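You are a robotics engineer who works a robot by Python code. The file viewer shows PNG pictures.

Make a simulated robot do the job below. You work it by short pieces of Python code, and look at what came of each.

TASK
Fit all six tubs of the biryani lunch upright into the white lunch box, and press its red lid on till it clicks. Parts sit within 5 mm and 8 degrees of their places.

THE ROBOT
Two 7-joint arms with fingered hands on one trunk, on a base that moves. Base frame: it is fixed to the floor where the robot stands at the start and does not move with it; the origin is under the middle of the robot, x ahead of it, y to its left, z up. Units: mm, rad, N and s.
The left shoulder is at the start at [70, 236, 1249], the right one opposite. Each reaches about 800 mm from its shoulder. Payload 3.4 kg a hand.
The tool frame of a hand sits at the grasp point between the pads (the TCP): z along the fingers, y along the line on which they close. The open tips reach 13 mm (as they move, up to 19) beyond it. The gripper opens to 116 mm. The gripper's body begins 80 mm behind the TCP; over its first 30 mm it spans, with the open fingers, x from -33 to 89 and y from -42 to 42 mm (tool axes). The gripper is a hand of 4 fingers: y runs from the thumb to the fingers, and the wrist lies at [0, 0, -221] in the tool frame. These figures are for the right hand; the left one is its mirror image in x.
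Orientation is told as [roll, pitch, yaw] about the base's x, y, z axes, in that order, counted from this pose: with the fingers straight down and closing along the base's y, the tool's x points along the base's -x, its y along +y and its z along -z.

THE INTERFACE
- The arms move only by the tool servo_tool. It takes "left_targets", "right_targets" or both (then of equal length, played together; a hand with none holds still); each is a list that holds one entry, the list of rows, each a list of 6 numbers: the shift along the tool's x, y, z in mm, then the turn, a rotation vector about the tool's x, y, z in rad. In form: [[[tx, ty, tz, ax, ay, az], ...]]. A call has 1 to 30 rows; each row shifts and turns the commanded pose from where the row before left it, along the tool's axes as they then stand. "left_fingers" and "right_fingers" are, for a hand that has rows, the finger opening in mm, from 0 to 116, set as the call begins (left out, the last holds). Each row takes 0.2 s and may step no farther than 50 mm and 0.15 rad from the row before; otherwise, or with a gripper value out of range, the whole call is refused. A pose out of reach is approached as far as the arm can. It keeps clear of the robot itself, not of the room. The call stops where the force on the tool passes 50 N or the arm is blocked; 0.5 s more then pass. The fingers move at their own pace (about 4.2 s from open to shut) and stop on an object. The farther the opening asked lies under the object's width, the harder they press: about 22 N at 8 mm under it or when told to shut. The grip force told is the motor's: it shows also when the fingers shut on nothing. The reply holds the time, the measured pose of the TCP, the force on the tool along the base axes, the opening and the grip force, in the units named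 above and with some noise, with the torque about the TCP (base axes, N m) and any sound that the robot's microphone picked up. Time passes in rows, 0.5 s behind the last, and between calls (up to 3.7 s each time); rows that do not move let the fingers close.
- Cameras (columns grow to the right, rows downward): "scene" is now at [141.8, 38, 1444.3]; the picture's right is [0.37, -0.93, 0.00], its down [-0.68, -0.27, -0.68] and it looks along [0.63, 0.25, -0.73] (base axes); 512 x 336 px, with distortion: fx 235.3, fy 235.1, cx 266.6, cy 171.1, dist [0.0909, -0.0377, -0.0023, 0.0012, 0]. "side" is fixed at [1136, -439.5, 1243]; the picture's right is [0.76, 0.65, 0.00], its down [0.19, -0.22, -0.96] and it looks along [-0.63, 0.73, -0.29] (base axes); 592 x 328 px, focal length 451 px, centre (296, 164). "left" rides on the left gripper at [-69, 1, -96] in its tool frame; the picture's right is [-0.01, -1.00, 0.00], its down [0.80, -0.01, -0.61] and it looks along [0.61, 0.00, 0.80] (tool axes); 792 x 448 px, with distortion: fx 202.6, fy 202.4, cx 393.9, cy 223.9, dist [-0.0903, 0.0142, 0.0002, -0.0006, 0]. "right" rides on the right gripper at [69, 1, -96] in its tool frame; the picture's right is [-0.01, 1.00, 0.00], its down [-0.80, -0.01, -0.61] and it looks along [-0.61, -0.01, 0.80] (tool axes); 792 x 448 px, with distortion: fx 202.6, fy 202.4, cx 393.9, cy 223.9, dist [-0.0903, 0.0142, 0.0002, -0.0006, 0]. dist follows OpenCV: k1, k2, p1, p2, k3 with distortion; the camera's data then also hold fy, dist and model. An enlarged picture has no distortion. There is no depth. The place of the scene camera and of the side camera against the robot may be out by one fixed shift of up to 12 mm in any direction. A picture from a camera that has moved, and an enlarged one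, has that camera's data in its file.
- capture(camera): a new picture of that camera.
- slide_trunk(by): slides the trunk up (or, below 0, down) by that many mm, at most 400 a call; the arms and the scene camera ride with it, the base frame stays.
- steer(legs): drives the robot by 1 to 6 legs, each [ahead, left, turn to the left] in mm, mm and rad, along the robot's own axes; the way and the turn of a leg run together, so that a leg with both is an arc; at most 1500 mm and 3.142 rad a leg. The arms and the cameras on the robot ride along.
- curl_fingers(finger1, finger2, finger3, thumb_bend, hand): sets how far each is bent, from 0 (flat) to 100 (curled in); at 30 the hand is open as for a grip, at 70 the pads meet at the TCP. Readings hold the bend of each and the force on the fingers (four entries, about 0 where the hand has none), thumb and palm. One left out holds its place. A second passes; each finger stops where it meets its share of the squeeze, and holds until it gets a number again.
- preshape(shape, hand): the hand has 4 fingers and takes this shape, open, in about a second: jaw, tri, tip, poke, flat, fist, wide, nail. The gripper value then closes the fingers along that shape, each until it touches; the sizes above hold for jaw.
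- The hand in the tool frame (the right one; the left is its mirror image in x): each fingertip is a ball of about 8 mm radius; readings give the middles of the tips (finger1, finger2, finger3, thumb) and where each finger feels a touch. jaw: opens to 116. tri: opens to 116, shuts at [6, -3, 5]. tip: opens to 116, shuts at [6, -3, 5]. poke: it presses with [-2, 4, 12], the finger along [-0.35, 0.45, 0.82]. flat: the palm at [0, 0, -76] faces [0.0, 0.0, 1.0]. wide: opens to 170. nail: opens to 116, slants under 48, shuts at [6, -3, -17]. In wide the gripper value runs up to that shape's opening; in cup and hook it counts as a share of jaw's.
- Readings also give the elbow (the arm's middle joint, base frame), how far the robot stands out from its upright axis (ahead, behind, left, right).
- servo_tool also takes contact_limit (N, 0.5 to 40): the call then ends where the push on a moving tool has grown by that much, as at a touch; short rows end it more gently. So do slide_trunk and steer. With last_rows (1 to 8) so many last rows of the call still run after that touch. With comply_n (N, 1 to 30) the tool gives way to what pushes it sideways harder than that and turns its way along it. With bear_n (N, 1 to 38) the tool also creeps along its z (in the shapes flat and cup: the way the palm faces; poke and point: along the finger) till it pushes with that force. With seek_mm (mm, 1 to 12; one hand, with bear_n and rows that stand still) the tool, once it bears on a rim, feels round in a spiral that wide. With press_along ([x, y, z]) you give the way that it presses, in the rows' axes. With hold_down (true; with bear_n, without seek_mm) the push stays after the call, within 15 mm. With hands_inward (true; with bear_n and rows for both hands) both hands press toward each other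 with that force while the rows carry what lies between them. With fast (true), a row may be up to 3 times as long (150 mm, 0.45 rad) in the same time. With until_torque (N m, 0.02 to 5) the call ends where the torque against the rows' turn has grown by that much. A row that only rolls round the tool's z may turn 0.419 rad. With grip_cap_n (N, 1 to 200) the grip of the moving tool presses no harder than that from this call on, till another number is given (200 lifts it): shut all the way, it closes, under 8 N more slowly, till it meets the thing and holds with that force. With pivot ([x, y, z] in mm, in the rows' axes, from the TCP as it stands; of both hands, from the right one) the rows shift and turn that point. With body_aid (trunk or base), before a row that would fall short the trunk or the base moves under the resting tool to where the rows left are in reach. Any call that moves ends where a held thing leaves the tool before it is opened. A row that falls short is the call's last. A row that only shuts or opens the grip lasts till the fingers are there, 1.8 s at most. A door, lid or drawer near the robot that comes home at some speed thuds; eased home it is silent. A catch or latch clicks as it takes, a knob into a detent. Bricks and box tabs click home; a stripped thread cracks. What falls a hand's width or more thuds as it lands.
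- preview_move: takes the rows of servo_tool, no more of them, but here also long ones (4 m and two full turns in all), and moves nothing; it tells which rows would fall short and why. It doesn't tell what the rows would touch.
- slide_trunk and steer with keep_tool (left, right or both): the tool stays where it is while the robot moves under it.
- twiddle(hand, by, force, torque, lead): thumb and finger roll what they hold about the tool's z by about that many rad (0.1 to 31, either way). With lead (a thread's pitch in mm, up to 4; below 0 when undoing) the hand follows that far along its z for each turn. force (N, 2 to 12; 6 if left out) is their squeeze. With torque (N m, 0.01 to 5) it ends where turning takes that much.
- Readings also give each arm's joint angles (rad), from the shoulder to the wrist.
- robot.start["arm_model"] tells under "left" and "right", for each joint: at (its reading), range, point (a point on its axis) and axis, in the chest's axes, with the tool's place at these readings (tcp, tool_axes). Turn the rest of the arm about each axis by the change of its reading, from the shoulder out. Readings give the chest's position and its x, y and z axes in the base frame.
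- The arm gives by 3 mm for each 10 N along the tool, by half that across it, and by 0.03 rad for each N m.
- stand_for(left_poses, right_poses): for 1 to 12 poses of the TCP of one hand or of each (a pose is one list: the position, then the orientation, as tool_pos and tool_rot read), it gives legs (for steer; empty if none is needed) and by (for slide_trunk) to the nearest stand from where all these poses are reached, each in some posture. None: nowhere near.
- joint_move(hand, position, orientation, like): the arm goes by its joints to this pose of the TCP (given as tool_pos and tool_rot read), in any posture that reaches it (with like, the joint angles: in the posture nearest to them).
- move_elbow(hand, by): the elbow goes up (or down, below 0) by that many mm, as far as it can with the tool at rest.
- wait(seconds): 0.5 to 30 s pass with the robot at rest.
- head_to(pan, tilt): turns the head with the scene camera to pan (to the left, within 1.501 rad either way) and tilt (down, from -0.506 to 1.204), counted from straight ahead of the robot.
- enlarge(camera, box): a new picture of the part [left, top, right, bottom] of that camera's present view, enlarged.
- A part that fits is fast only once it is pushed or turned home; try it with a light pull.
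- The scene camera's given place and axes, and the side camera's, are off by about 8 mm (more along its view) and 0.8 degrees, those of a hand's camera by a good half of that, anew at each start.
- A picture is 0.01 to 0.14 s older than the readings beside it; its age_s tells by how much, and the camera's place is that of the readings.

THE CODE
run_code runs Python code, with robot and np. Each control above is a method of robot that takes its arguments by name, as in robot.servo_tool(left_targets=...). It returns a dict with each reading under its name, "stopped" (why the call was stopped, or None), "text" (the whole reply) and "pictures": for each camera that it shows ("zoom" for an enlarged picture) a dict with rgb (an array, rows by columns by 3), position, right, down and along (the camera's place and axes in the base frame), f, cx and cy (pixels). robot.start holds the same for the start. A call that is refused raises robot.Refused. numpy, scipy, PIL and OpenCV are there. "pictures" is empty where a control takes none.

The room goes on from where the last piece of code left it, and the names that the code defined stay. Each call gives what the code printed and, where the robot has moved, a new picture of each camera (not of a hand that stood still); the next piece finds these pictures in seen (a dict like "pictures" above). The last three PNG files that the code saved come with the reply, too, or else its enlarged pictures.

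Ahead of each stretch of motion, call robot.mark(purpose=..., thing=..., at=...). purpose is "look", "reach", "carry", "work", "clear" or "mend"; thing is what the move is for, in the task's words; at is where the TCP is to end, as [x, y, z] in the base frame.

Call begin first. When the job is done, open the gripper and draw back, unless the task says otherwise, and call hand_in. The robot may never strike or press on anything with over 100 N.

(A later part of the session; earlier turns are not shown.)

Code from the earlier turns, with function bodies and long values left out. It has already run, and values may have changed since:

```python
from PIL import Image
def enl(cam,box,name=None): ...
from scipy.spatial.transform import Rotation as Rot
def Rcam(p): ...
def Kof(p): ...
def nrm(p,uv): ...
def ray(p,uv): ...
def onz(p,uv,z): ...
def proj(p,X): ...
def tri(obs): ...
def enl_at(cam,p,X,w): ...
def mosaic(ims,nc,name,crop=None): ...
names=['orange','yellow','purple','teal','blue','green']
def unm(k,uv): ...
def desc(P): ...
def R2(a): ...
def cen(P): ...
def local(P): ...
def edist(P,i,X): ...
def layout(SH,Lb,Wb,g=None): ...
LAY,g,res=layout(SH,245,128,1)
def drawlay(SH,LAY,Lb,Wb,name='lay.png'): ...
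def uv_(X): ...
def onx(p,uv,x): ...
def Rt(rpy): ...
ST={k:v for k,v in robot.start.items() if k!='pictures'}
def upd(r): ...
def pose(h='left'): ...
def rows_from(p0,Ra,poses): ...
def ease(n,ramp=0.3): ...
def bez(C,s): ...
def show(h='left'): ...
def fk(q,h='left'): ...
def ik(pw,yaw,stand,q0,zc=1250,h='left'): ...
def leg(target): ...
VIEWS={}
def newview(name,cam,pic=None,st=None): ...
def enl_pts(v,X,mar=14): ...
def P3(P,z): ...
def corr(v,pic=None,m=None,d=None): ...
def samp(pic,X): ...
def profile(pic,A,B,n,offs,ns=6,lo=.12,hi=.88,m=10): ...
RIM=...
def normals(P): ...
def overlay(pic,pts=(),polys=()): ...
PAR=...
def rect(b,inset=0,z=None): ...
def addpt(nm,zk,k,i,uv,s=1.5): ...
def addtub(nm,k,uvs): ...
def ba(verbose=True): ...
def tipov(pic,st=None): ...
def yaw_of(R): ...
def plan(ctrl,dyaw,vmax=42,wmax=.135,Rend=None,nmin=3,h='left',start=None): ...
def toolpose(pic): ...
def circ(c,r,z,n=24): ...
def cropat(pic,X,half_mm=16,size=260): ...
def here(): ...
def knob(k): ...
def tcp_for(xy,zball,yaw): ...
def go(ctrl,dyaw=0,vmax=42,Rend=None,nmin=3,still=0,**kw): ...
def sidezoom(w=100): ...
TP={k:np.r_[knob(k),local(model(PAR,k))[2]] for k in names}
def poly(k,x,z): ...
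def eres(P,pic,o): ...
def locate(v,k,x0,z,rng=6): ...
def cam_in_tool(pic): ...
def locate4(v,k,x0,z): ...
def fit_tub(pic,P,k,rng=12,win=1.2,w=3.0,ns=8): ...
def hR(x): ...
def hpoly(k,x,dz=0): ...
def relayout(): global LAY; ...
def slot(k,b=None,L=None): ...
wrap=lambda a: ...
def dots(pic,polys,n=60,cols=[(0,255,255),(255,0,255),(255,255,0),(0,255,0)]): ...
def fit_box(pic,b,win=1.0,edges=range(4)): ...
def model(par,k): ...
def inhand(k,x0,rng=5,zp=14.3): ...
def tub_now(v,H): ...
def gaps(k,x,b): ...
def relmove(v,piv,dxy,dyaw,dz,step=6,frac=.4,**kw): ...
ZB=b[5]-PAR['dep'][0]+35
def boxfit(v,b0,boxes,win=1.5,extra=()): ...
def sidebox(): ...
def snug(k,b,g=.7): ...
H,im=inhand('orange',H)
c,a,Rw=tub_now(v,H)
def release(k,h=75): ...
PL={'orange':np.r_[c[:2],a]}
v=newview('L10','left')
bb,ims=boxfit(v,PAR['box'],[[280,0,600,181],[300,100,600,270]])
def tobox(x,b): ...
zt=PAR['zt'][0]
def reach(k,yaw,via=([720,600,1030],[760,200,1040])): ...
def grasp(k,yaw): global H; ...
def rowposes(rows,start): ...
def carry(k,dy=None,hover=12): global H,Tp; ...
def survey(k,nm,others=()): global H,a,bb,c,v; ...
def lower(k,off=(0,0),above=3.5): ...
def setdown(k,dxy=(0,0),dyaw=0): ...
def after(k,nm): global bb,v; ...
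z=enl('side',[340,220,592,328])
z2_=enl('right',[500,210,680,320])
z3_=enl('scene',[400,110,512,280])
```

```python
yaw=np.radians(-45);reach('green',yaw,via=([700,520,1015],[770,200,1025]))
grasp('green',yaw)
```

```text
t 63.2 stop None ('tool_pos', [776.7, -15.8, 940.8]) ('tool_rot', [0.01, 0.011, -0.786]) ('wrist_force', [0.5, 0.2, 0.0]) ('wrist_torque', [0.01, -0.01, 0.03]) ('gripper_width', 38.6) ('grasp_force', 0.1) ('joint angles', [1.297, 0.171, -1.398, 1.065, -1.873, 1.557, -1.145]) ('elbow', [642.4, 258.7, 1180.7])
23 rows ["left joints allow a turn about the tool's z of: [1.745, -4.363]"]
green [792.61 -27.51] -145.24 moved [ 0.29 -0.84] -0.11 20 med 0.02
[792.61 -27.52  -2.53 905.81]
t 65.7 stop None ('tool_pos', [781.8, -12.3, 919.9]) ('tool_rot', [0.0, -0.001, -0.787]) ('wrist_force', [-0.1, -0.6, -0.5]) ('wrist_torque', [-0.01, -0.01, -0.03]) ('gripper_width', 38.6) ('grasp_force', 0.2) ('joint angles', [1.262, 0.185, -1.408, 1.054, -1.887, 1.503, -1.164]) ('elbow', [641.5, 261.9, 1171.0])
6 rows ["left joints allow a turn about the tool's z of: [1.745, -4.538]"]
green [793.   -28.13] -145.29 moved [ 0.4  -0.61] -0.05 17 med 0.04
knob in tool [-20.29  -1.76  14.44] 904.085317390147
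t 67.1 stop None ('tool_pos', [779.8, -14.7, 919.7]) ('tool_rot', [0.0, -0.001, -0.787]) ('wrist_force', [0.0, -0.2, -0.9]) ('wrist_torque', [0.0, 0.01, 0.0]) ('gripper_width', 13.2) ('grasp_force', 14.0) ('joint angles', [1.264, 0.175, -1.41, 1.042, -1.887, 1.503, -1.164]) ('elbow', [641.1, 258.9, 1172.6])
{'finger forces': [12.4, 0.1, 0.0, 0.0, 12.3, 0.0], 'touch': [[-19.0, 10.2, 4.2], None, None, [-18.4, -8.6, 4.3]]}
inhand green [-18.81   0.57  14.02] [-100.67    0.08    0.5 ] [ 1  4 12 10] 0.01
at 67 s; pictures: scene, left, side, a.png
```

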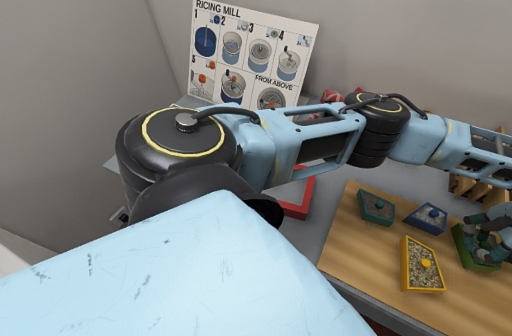

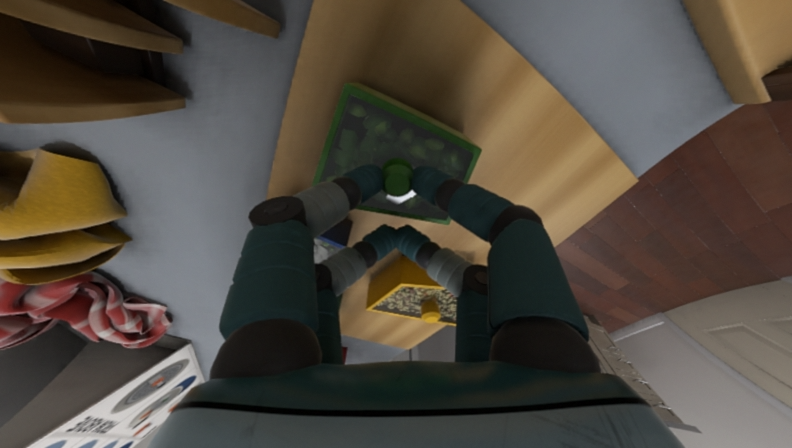

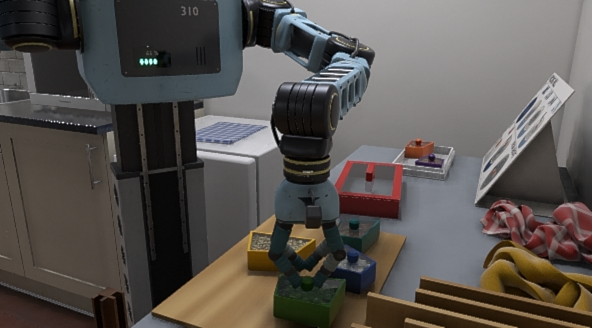

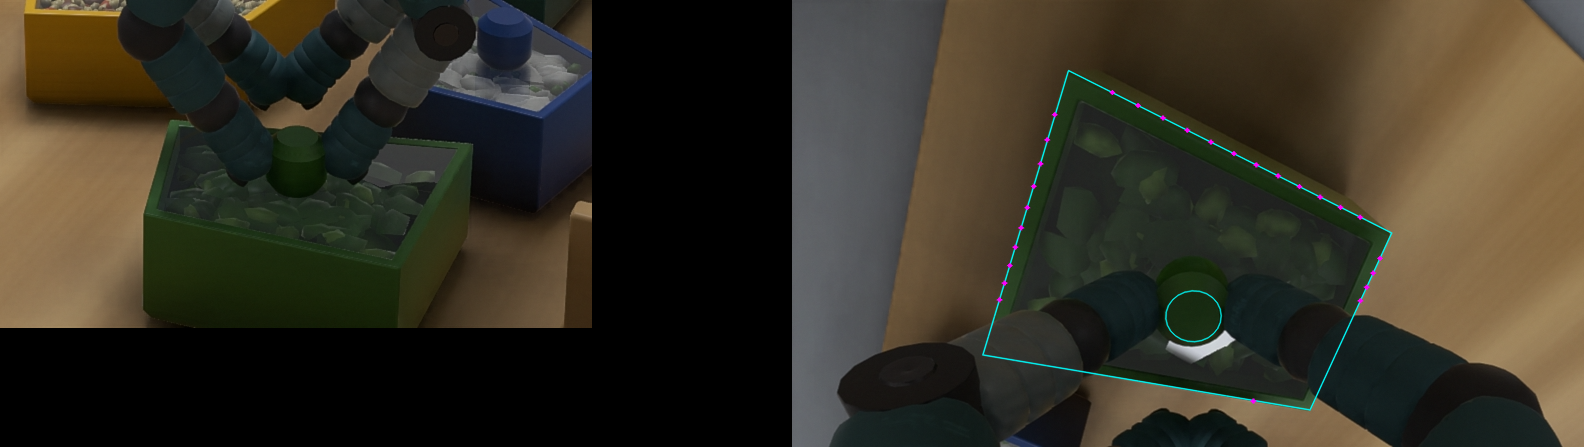

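```python
PAR['box'][:2]+=[0,-.4]
carry('green');survey('green','Lgr1',['purple'])
```

```text
23 [(0, 925), (0, 939), (3, 961), (17, 987), (51, 1005), (97, 1014), (143, 1018), (189, 1020)] [(163, 1024), (117, 1024), (71, 1023), (33, 1018), (7, 1004), (0, 983), (0, 968), (0, 962)]
t 73.1 stop None ('tool_pos', [566.2, 663.3, 962.5]) ('tool_rot', [-0.001, -0.004, 0.469]) ('wrist_force', [-0.1, 0.7, -1.3]) ('wrist_torque', [0.02, 0.0, -0.02]) ('gripper_width', 12.8) ('grasp_force', 13.4) ('joint angles', [1.229, 2.382, -1.698, 1.902, -1.443, 1.143, -1.286]) ('elbow', [295.3, 581.2, 1305.9])
inhand green [-18.89   0.41  14.06] [-100.71    0.08    0.39] [ 3  3 12 10] 0.02
box shift [ 0.64 -0.54] -0.0 -0.13 [0 2 8 0]
purple [643.66 678.79] 106.48 moved [0.94 0.63] -0.01 20 med 0.09
tub top above seat 47.7 tilt [-0.08  0.32] off nominal (box axes) [-0.14 -3.86] -0.25
[[94.54  1.64  1.36 74.8 ]
 [ 5.73  5.23 56.71 52.5 ]]
at 73 s; pictures: scene, left, side, a.png
```

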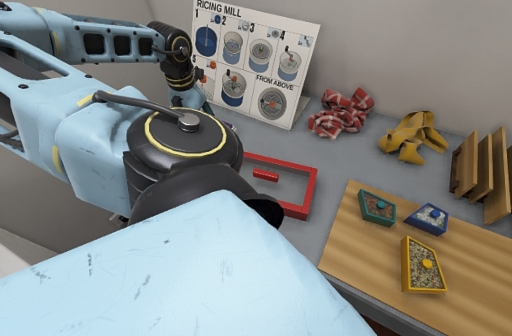

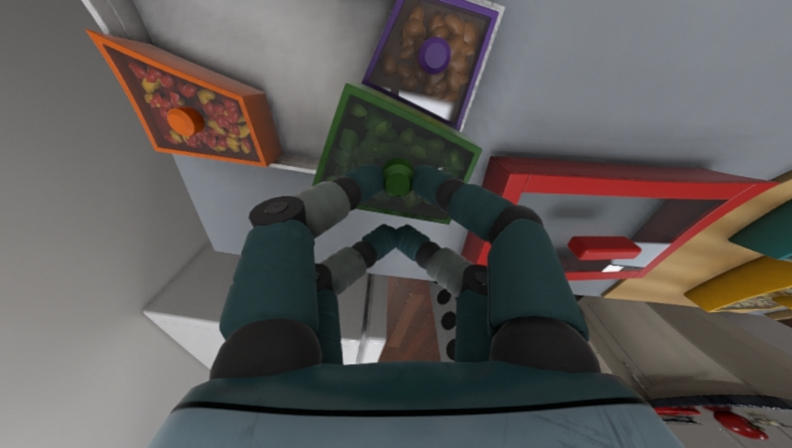

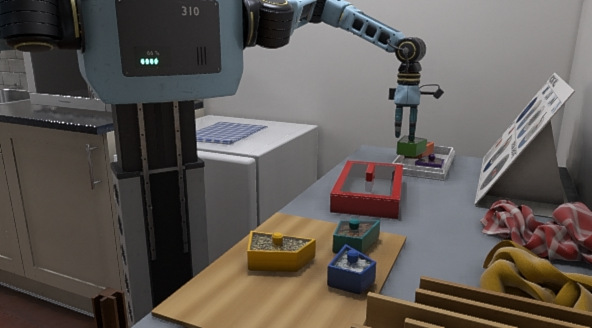

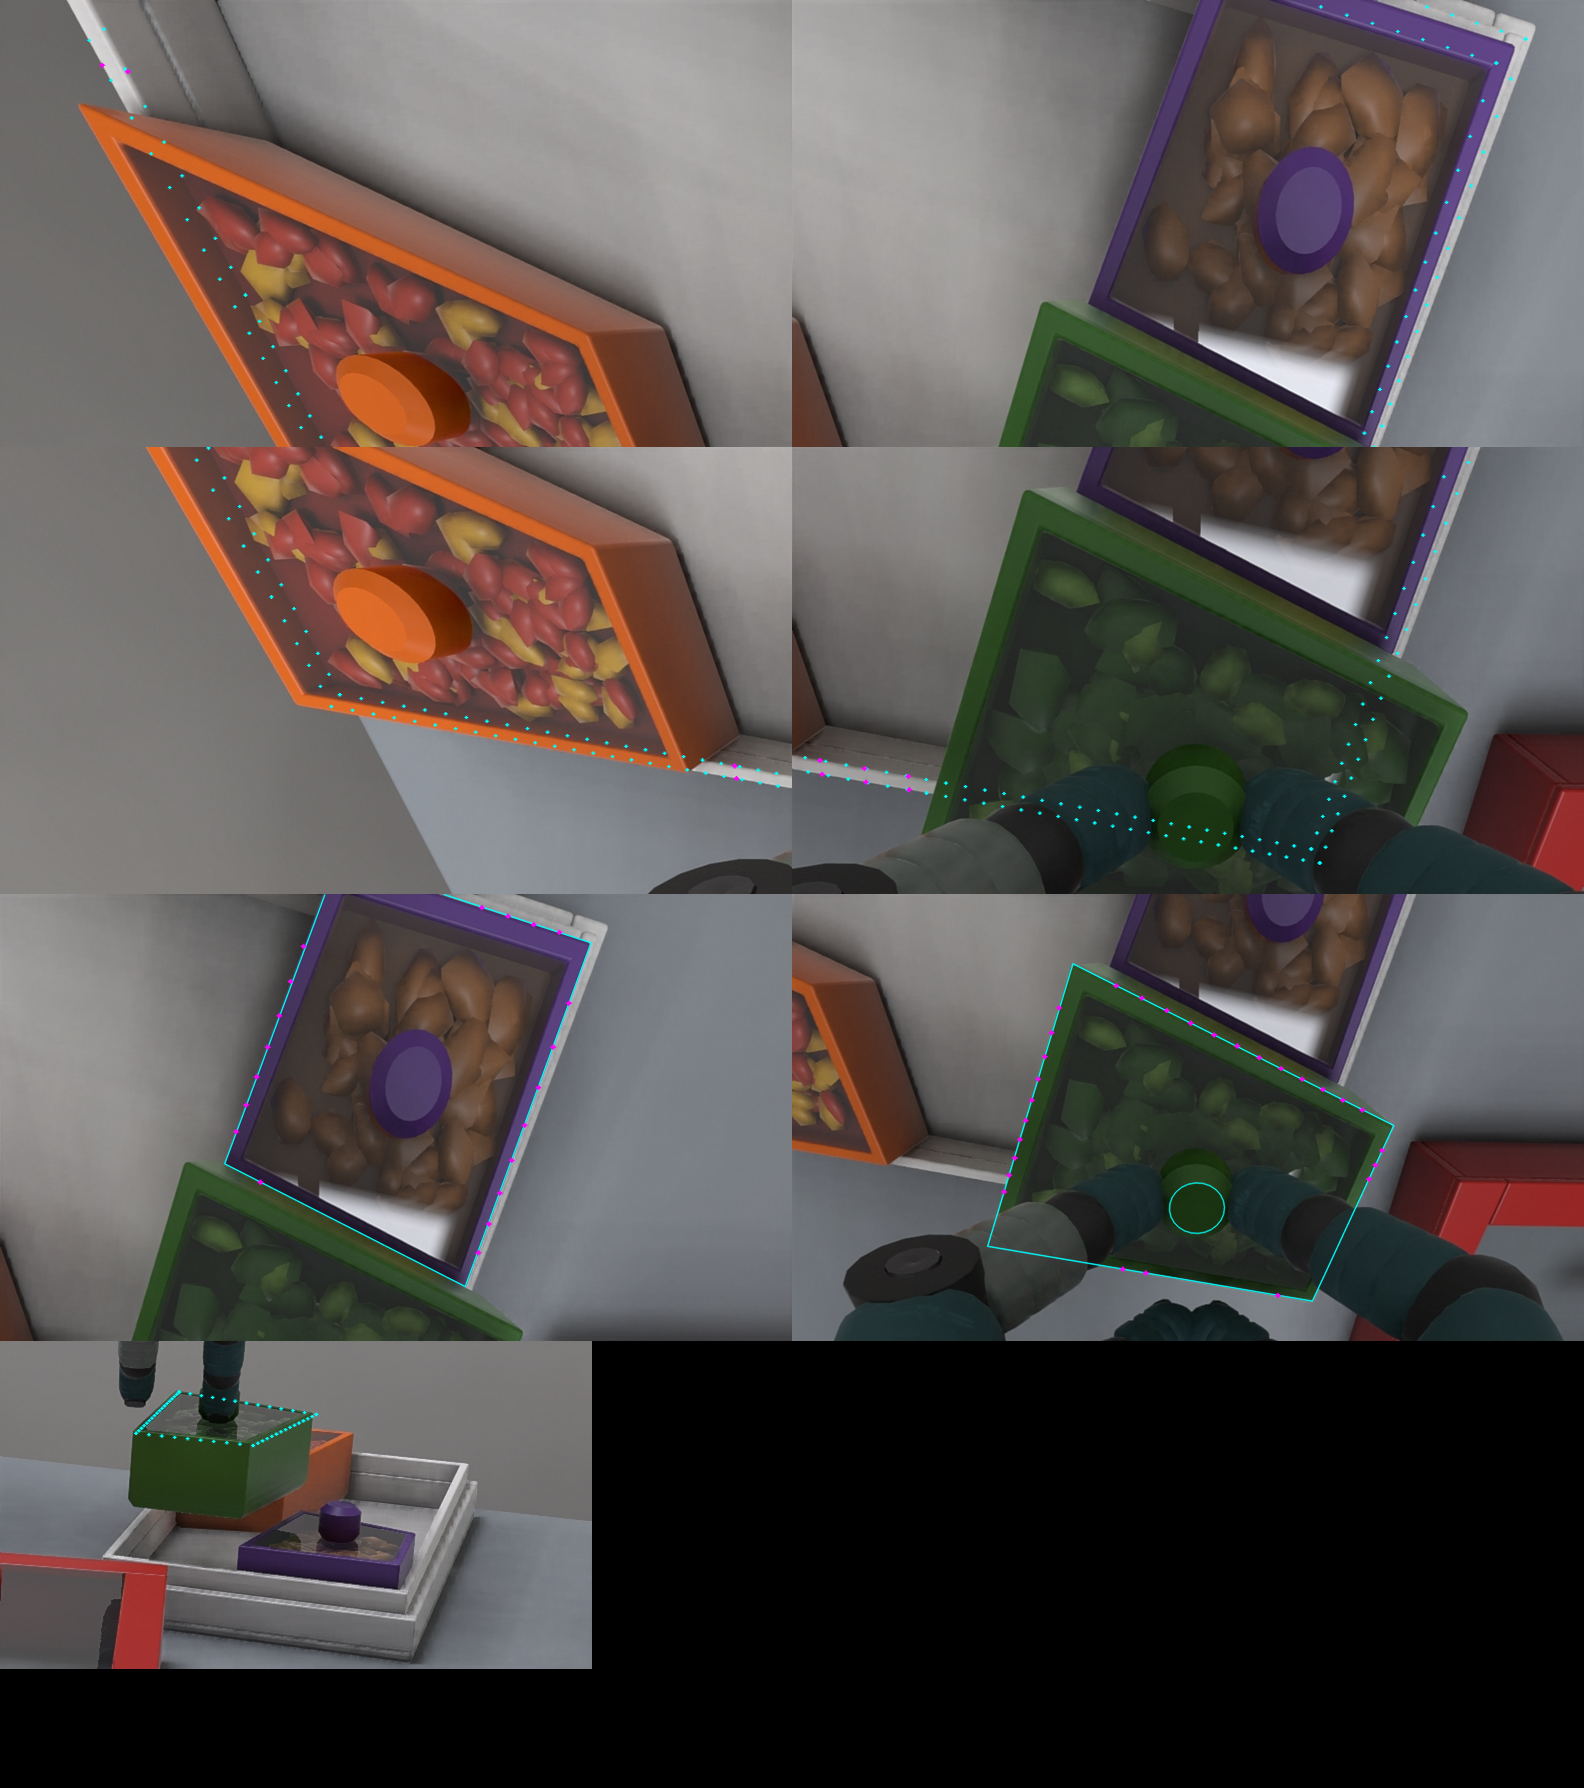

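```python
PL['purple'][:2]=LAY['purple'][:2]+[-.9,-1.1]
r=lower('green',(.5,-.5));survey('green','Lgr2',['purple'])
```

```text
t 75.5 stop None ('tool_pos', [562.3, 661.7, 918.2]) ('tool_rot', [-0.003, -0.007, 0.479]) ('wrist_force', [0.0, -0.2, -0.5]) ('wrist_torque', [-0.02, -0.02, 0.02]) ('gripper_width', 12.8) ('grasp_force', 13.2) ('joint angles', [1.26, 2.325, -1.836, 1.862, -1.492, 1.033, -1.265]) ('elbow', [307.8, 583.8, 1294.6])
[]
inhand green [-18.85   0.43  14.12] [-100.66    0.11    0.5 ] [ 4  3 12 10] 0.04
box shift [-0.14 -0.04] 0.0 -0.01 [ 0  0 10  0]
purple [641.97 678.86] 106.69 moved [-0.83 -0.06] 0.2 19 med 0.1
tub top above seat 2.7 tilt [0.06 0.45] off nominal (box axes) [0.54 0.51] 0.31
[[94.94  2.04  2.26 75.84]
 [ 0.87  1.27 52.74 57.17]]
at 76 s; pictures: scene, left, side, a.png
```

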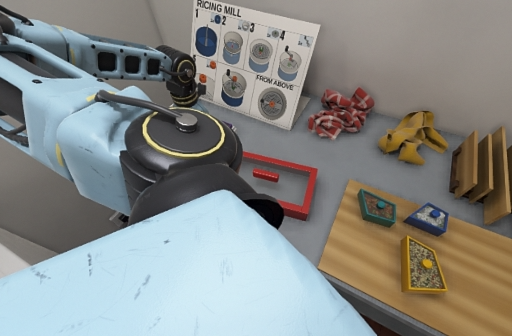

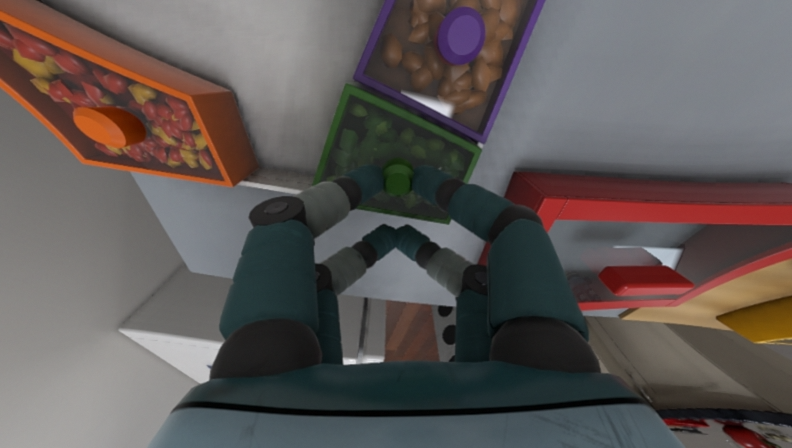

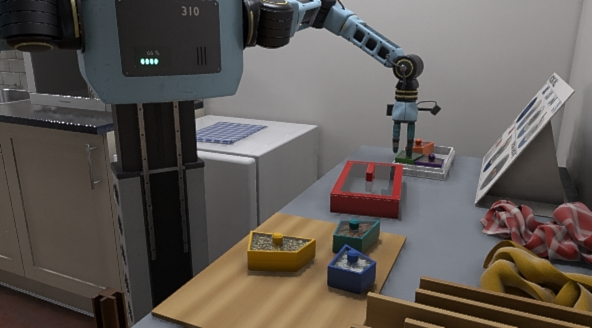

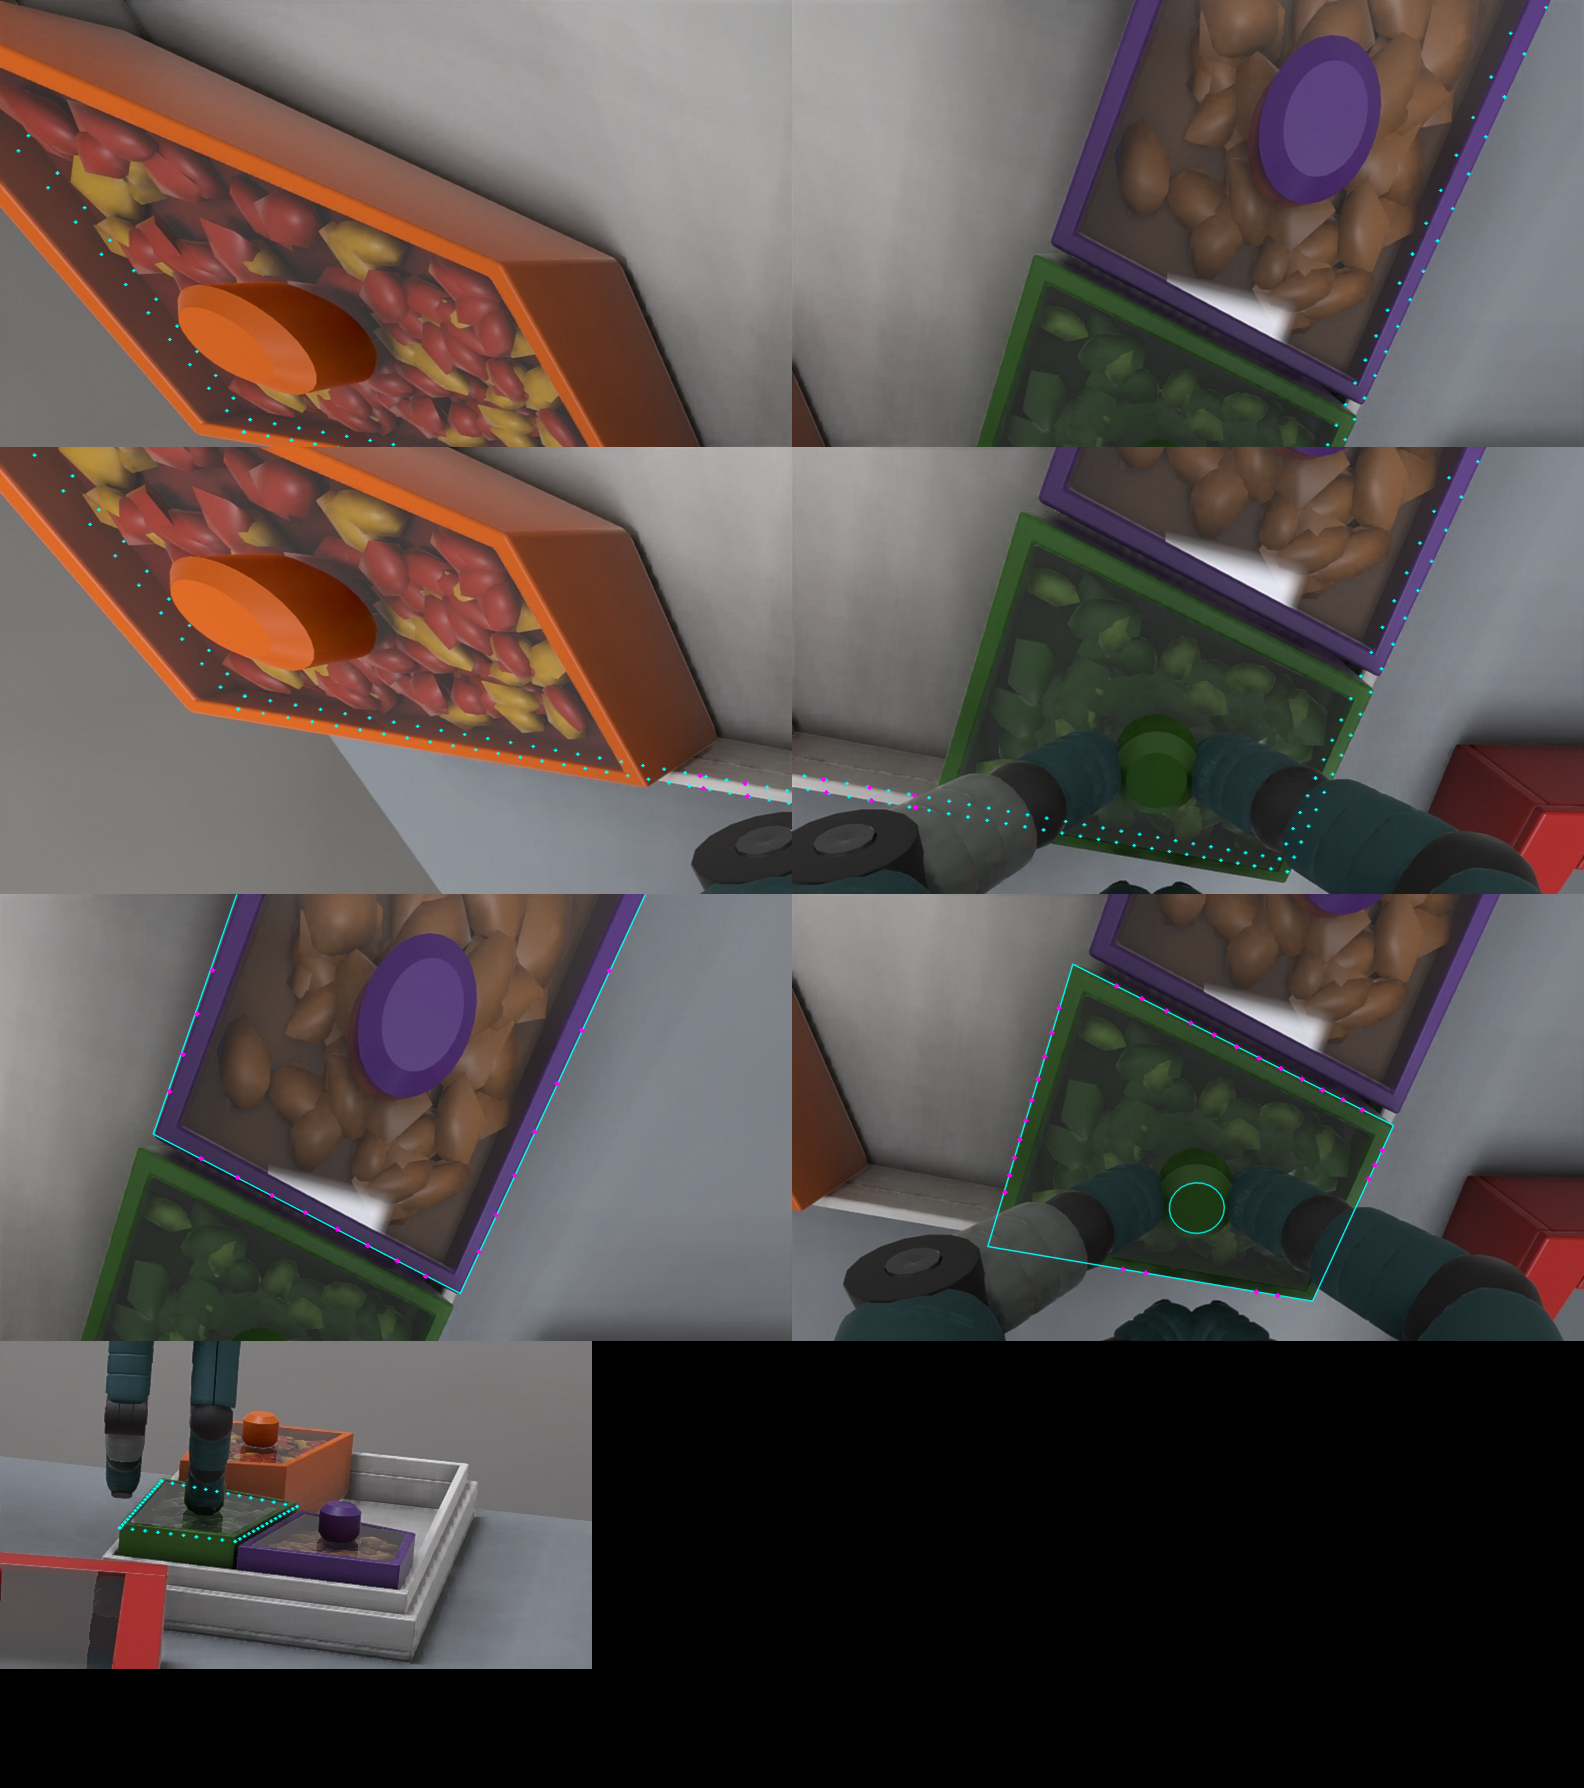

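```python
if setdown('green',(-1.2,.1),np.radians(-.2)):
    release('green');after('green','Lgr3')
```

```text
t 76.7 stop None ('tool_pos', [562.7, 659.8, 915.3]) ('tool_rot', [-0.001, -0.005, 0.469]) ('wrist_force', [0.1, -0.7, 1.4]) ('wrist_torque', [0.02, -0.01, 0.01]) ('gripper_width', 12.8) ('grasp_force', 13.1) ('joint angles', [1.258, 2.316, -1.847, 1.862, -1.497, 1.023, -1.267]) ('elbow', [309.9, 589.4, 1292.5])
[]
tub top 901.1807552139454 901.267980390307
t 79.8 stop None ('tool_pos', [562.2, 661.2, 988.8]) ('tool_rot', [-0.001, -0.005, 0.469]) ('wrist_force', [0.2, 0.7, 0.0]) ('wrist_torque', [-0.03, -0.02, -0.03]) ('gripper_width', 40.7) ('grasp_force', 0.0) ('joint angles', [1.22, 2.429, -1.623, 1.93, -1.412, 1.21, -1.299]) ('elbow', [286.9, 579.5, 1313.8])
box shift [ 0.59 -0.89] -0.01 -0.13 [0 2 5 0]
orange [537.08 814.84] -73.18 moved [-0.04  0.24] 0.09 32 med 0.2
   off nominal [1.62 0.88] 0.2
purple [643.38 678.23] 107.01 moved [-0.14  0.18] 0.52 30 med 0.22
   off nominal [-0.69 -1.01] 0.43
green [580.75 669.07] 286.69 moved [ 0.39 -1.09] 0.19 18 med 0.08
   off nominal [-1.16 -0.06] 0.19
at 80 s; pictures: scene, left, side, a.png
```

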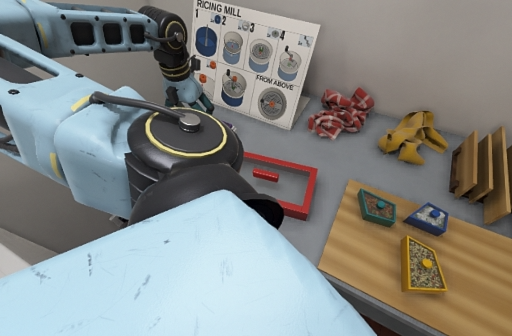

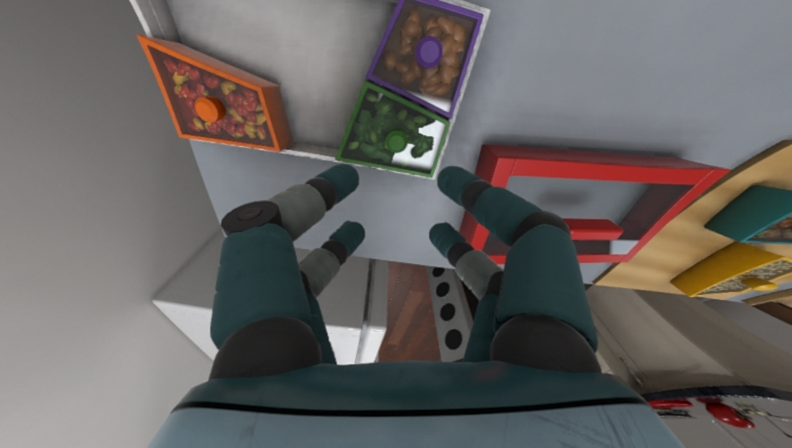

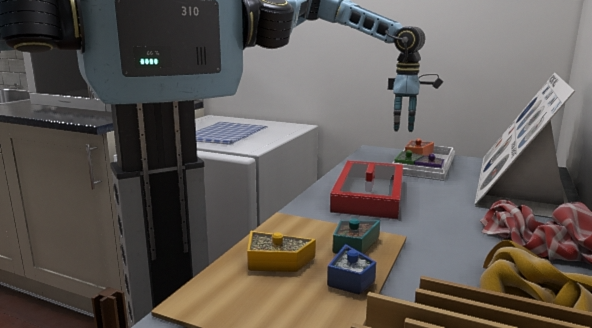

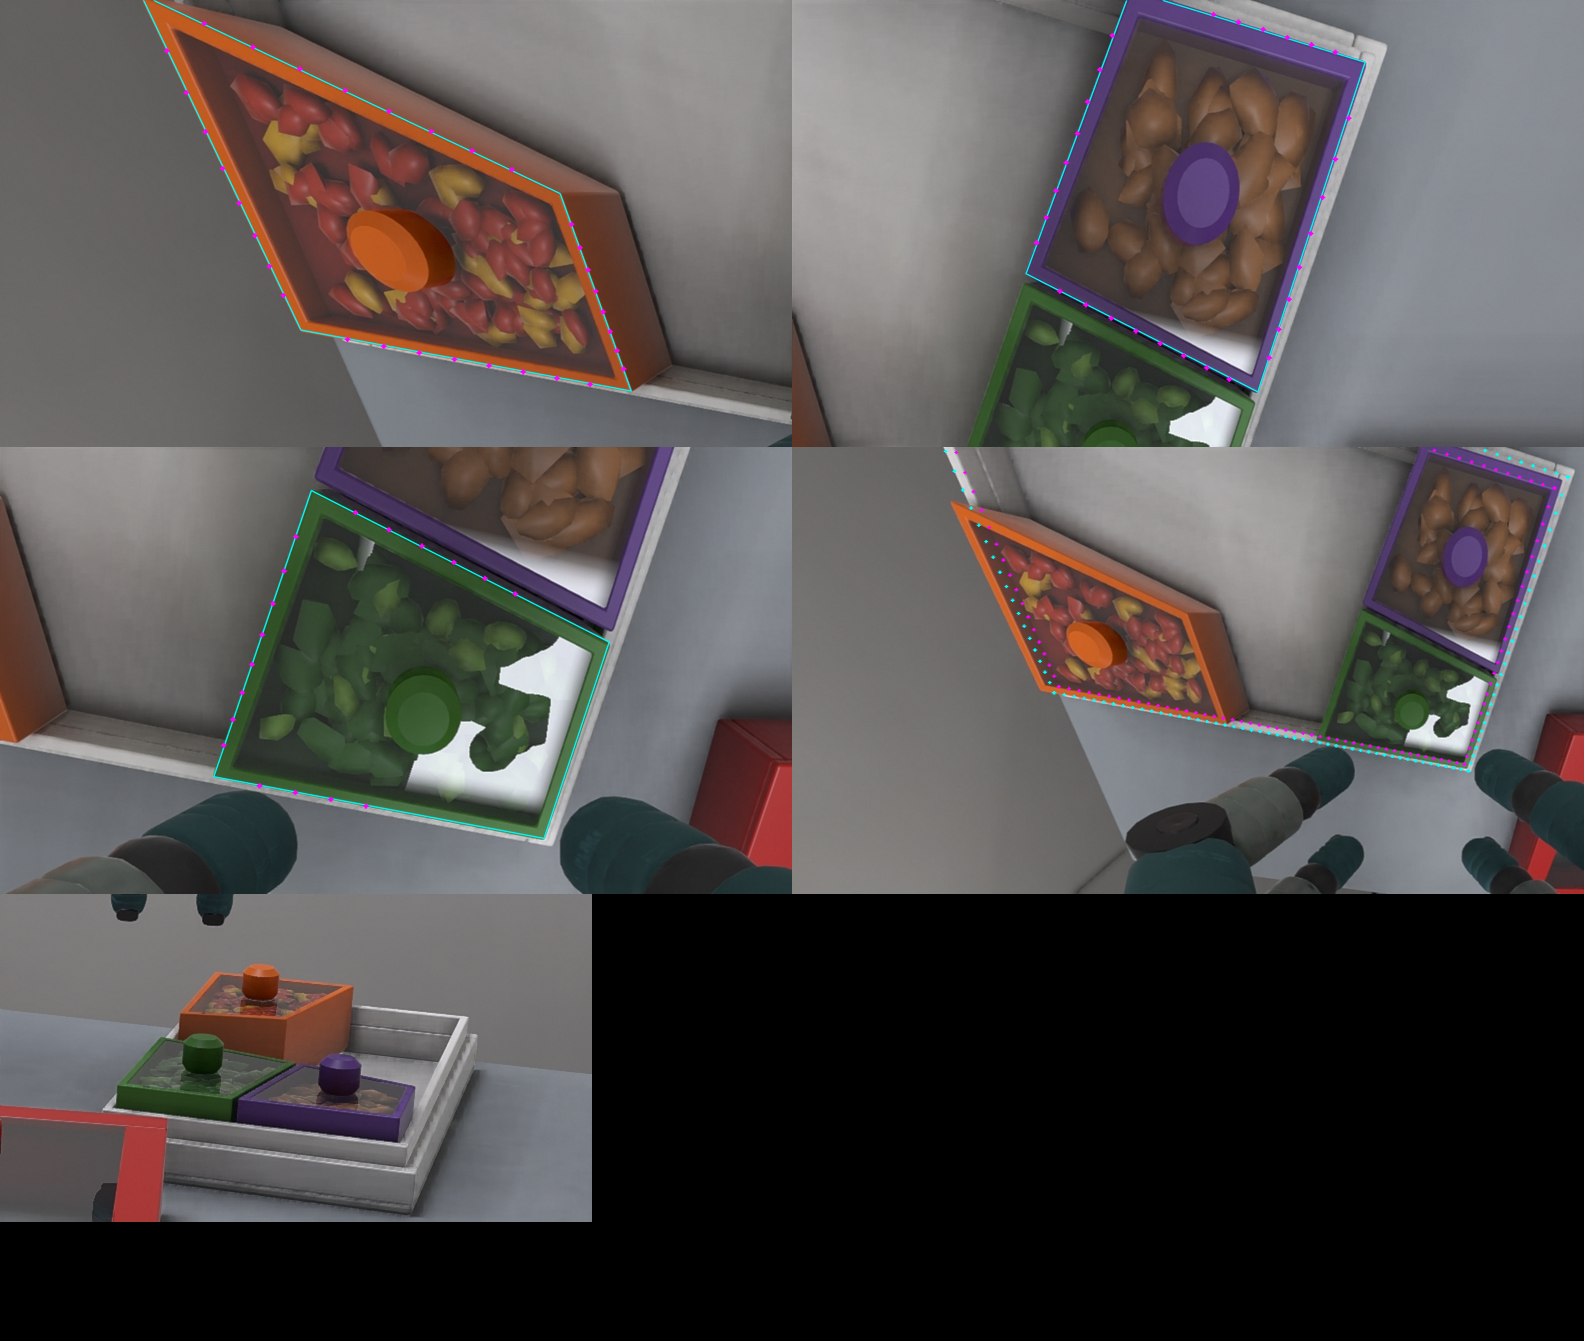

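```python
PL['green'][:2]=LAY['green'][:2]+[-1.1,.3]
yaw=np.radians(-65);reach('teal',yaw,via=([660,540,1010],[720,330,1020]))
grasp('teal',yaw)
```

```text
t 84.9 stop None ('tool_pos', [723.9, 193.2, 944.2]) ('tool_rot', [-0.006, 0.006, -1.132]) ('wrist_force', [0.0, 0.4, 0.5]) ('wrist_torque', [-0.01, 0.02, 0.02]) ('gripper_width', 40.7) ('grasp_force', 0.0) ('joint angles', [1.15, 0.986, -1.34, 1.946, -1.824, 1.545, -1.424]) ('elbow', [610.6, 475.9, 1182.7])
20 rows ["left joints allow a turn about the tool's z of: [1.571, -4.538]"]
teal [733.04 172.57] -65.78 moved [ 0.27 -1.77] -0.19 30 med 0.08
[732.82 172.68  -1.15 905.07]
t 86.7 stop None ('tool_pos', [726.4, 190.6, 920.9]) ('tool_rot', [0.0, -0.005, -1.137]) ('wrist_force', [-0.6, 0.1, -0.7]) ('wrist_torque', [-0.01, 0.01, 0.01]) ('gripper_width', 40.7) ('grasp_force', 0.0) ('joint angles', [1.11, 0.972, -1.365, 1.92, -1.874, 1.484, -1.436]) ('elbow', [608.7, 475.2, 1175.5])
7 rows ["left joints allow a turn about the tool's z of: [1.571, -4.538]"]
teal [735.84 175.38] -65.76 moved [2.79 2.81] 0.02 14 med 0.0
knob in tool [-18.2    2.89  14.21] 905.7673396262301
NOT closing
at 87 s; pictures: scene, left, side, a.png
```

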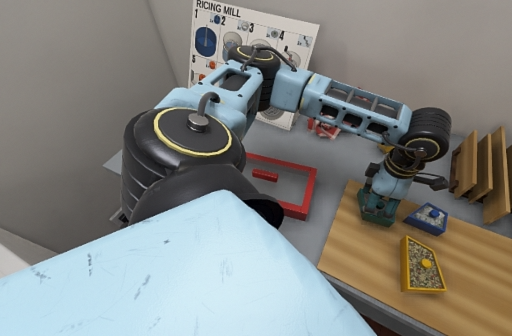

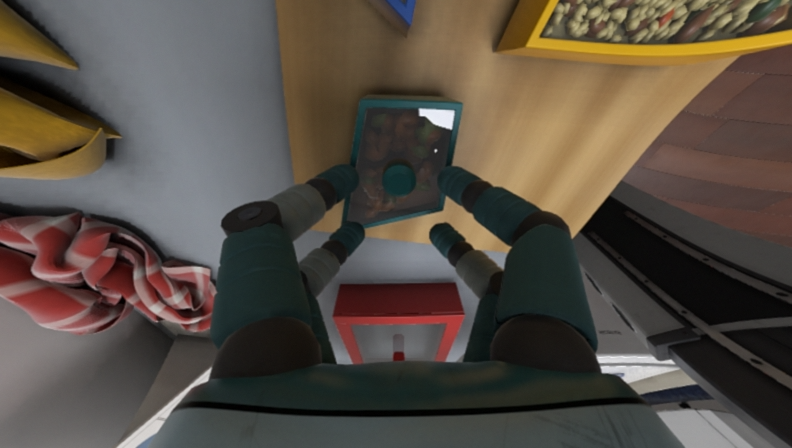

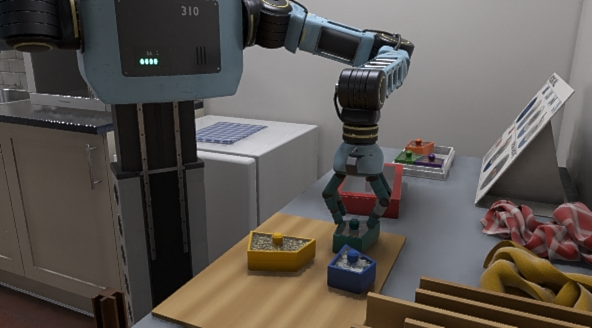

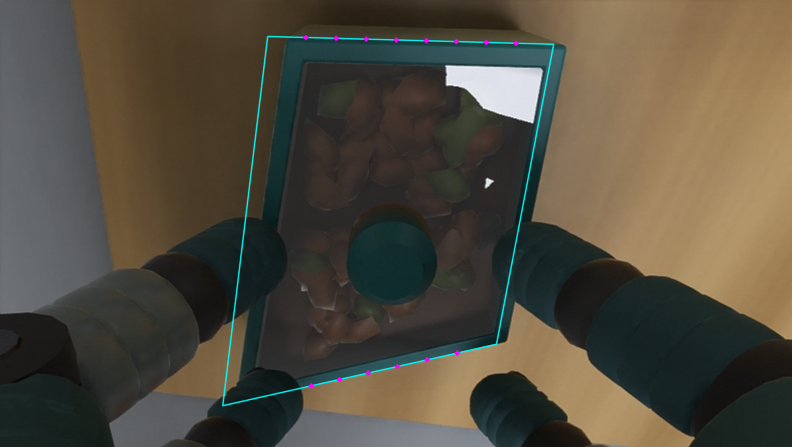

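```python
RIM['teal']=(32,68,72);RIM['blue']=(32,52,105);RIM['green']=(48,88,36);RIM['purple']=(70,45,100)
def close_on(k):
    global H
    v=newview('Lg'+k,'left');x,im=locate(v,k,TP[k],zt,rng=2.4);x4=locate4(v,k,x,zt);p,R=toolpose(v['pic'])
    kt=R.T@(np.r_[x4[:2],(x4[3]+zt)/2]-p);print('knob in tool',kt,x4[3]);Image.fromarray(im).save('a.png')
    e=kt-[-19,0,14.3]
    if np.abs(e).max()>2.5: print('NOT closing');return False
    first=[float(u) for u in e]+[0,0,0] if np.abs(e).max()>.6 else [0.]*6
    r=upd(robot.servo_tool(left_targets=[[first]+[[0]*6]*(6 if any(first) else 2)],left_fingers=8,grip_cap_n=16));show()
    print({k:ST.get('left_'+k) for k in('finger forces','touch')})
    H,im=inhand(k,np.array([-19,0,14.3,x[2]-yaw_of(R),0,0]),rng=2)
    mosaic([sidezoom(130)['rgb'],im],2,'a.png');return True
close_on('teal')
```

```text
teal [733.69 174.34] -65.91 moved [0.65 1.76] -0.13 27 med 0.15
knob in tool [-17.93  -0.12  15.05] 904.0900818529701
t 88.2 stop None ('tool_pos', [725.1, 190.9, 918.9]) ('tool_rot', [0.0, -0.005, -1.137]) ('wrist_force', [0.4, -0.7, 0.4]) ('wrist_torque', [-0.04, -0.01, -0.01]) ('gripper_width', 15.8) ('grasp_force', 16.0) ('joint angles', [1.108, 0.974, -1.367, 1.922, -1.876, 1.482, -1.436]) ('elbow', [609.7, 475.4, 1176.0])
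{'finger forces': [13.4, 0.1, 0.1, 0.0, 13.4, 0.1], 'touch': [[-18.3, 8.3, 3.5], None, None, [-18.0, -8.4, 3.1]]}
inhand teal [-17.34   0.17  15.02] [-0.28 -0.11  0.73] [ 8 12  6 12] 0.0
at 88 s; pictures: scene, left, side, a.png
```

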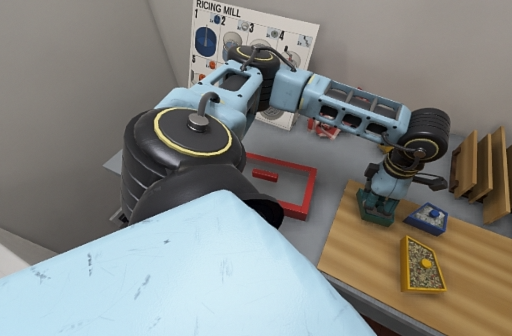

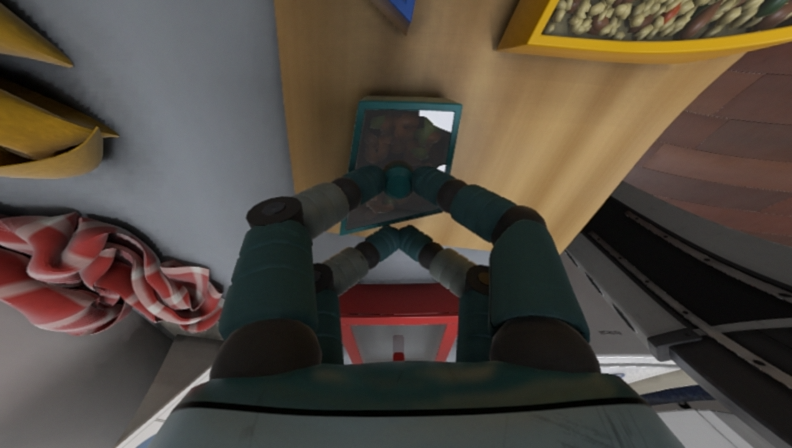

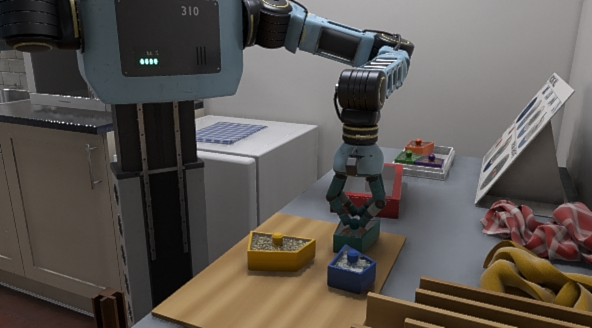

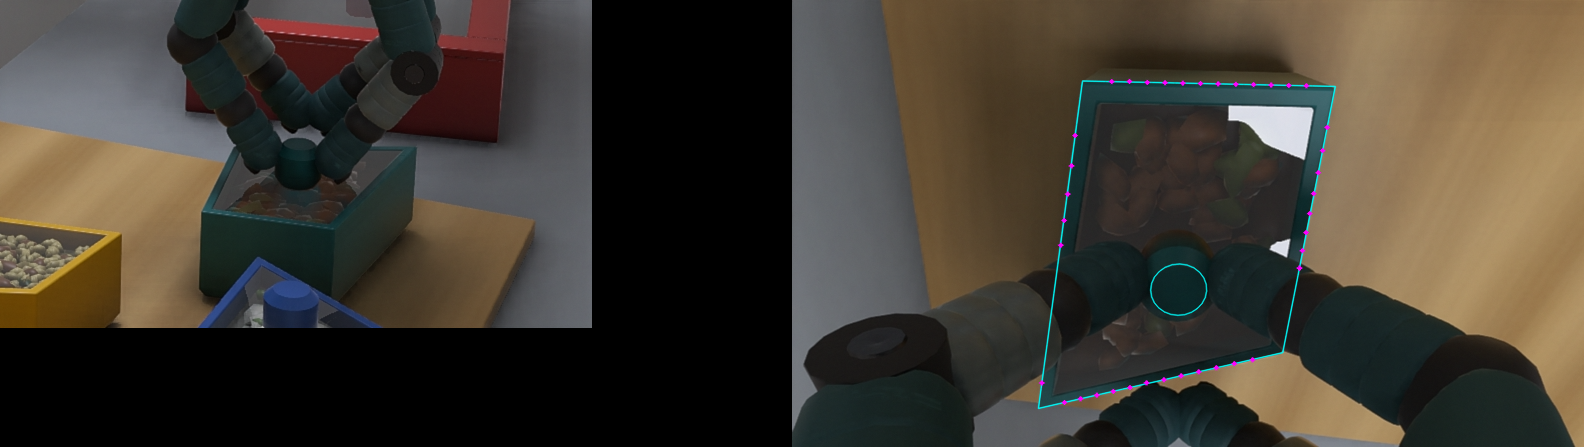

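```python
carry('teal',np.radians(172));survey('teal','Lt1',['orange'])
```

```text
33 [(0, 923), (0, 930), (0, 941), (0, 955), (2, 972), (10, 992), (29, 1008), (56, 1016)] [(62, 1021), (37, 1016), (17, 1009), (5, 997), (0, 983), (0, 973), (0, 966), (0, 963)]
Traceback (most recent call last):
  File "code49", line 2, in <module>
    carry('teal',np.radians(172));survey('teal','Lt1',['orange'])
    ~~~~~^^^^^^^^^^^^^^^^^^^^^^^^
  File "code39", line 16, in carry
    r=upd(robot.preview_move(left_targets=[rows]));assert 'every row' in r['text'],r['text']
          ~~~~~~~~~~~~~~~~~~^^^^^^^^^^^^^^^^^^^^^
Refused: the rows must be a list of 1 to 30 entries
at 88 s; pictures: none, as the robot has not moved
```

```python
def plan(ctrl,dyaw,vmax=42,wmax=.14,Rend=None,nmin=3,h='left',start=None):
    p,R=start or pose(h);C=[p]+[np.array(c,float) for c in ctrl];y0=yaw_of(R)
    Re=Rt([0,0,y0+dyaw]) if Rend is None else Rend
    e0=Rot.from_matrix(Rt([0,0,y0]).T@R).as_rotvec();e1=Rot.from_matrix(Rt([0,0,y0+dyaw]).T@Re).as_rotvec()
    for n in range(nmin,61):
        s=ease(n,.25);ss=np.linspace(0,1,400);B=bez(C,ss);L=np.r_[0,np.cumsum(np.linalg.norm(np.diff(B,axis=0),axis=1))]+ss*1e-9
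        pts=bez(C,np.interp(s*L[-1],L,ss));w=np.r_[0,0,ease(n-3,.14),1] if L[-1]>150 and n>6 else s
        poses=[(q,Rt([0,0,y0+dyaw*u])@Rot.from_rotvec(e0*(1-u)+e1*u).as_matrix()) for q,u in zip(pts,w)]
        rows=rows_from(p,R,poses);a=np.array(rows)
        if np.linalg.norm(a[:,:3],axis=1).max()<=vmax and np.linalg.norm(a[:,3:],axis=1).max()<=wmax: return rows
carry('teal',np.radians(172));survey('teal','Lt1',['orange'])
```

```text
27 [(0, 924), (0, 934), (0, 949), (2, 970), (12, 994), (37, 1011), (73, 1018), (109, 1021)] [(107, 1024), (71, 1022), (40, 1017), (16, 1008), (3, 992), (0, 977), (0, 967), (0, 963)]
t 94.8 stop None ('tool_pos', [599.6, 824.7, 964.2]) ('tool_rot', [-0.003, 0.002, 1.865]) ('wrist_force', [-0.7, -0.7, -0.6]) ('wrist_torque', [-0.03, -0.01, 0.03]) ('gripper_width', 15.8) ('grasp_force', 16.2) ('joint angles', [1.257, 1.957, -1.763, 0.934, -1.173, 1.264, -0.464]) ('elbow', [403.6, 603.4, 1269.9])
inhand teal [-17.52   0.46  14.46] [-0.06 -0.   -0.3 ] [ 8 12  7 12] 0.01
box shift [-0.47  1.21] -0.02 -0.04 [ 9 21  0  0]
orange [534.91 816.06] -73.28 moved [-1.16 -0.66] -0.0 15 med 0.0
tub top above seat 49.0 tilt [-0.11 -0.24] off nominal (box axes) [0.83 0.11] 0.3
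[[62.97  0.58  0.92 84.59]
 [ 1.46  1.84 51.31 53.76]]
at 95 s; pictures: scene, left, side, a.png
```

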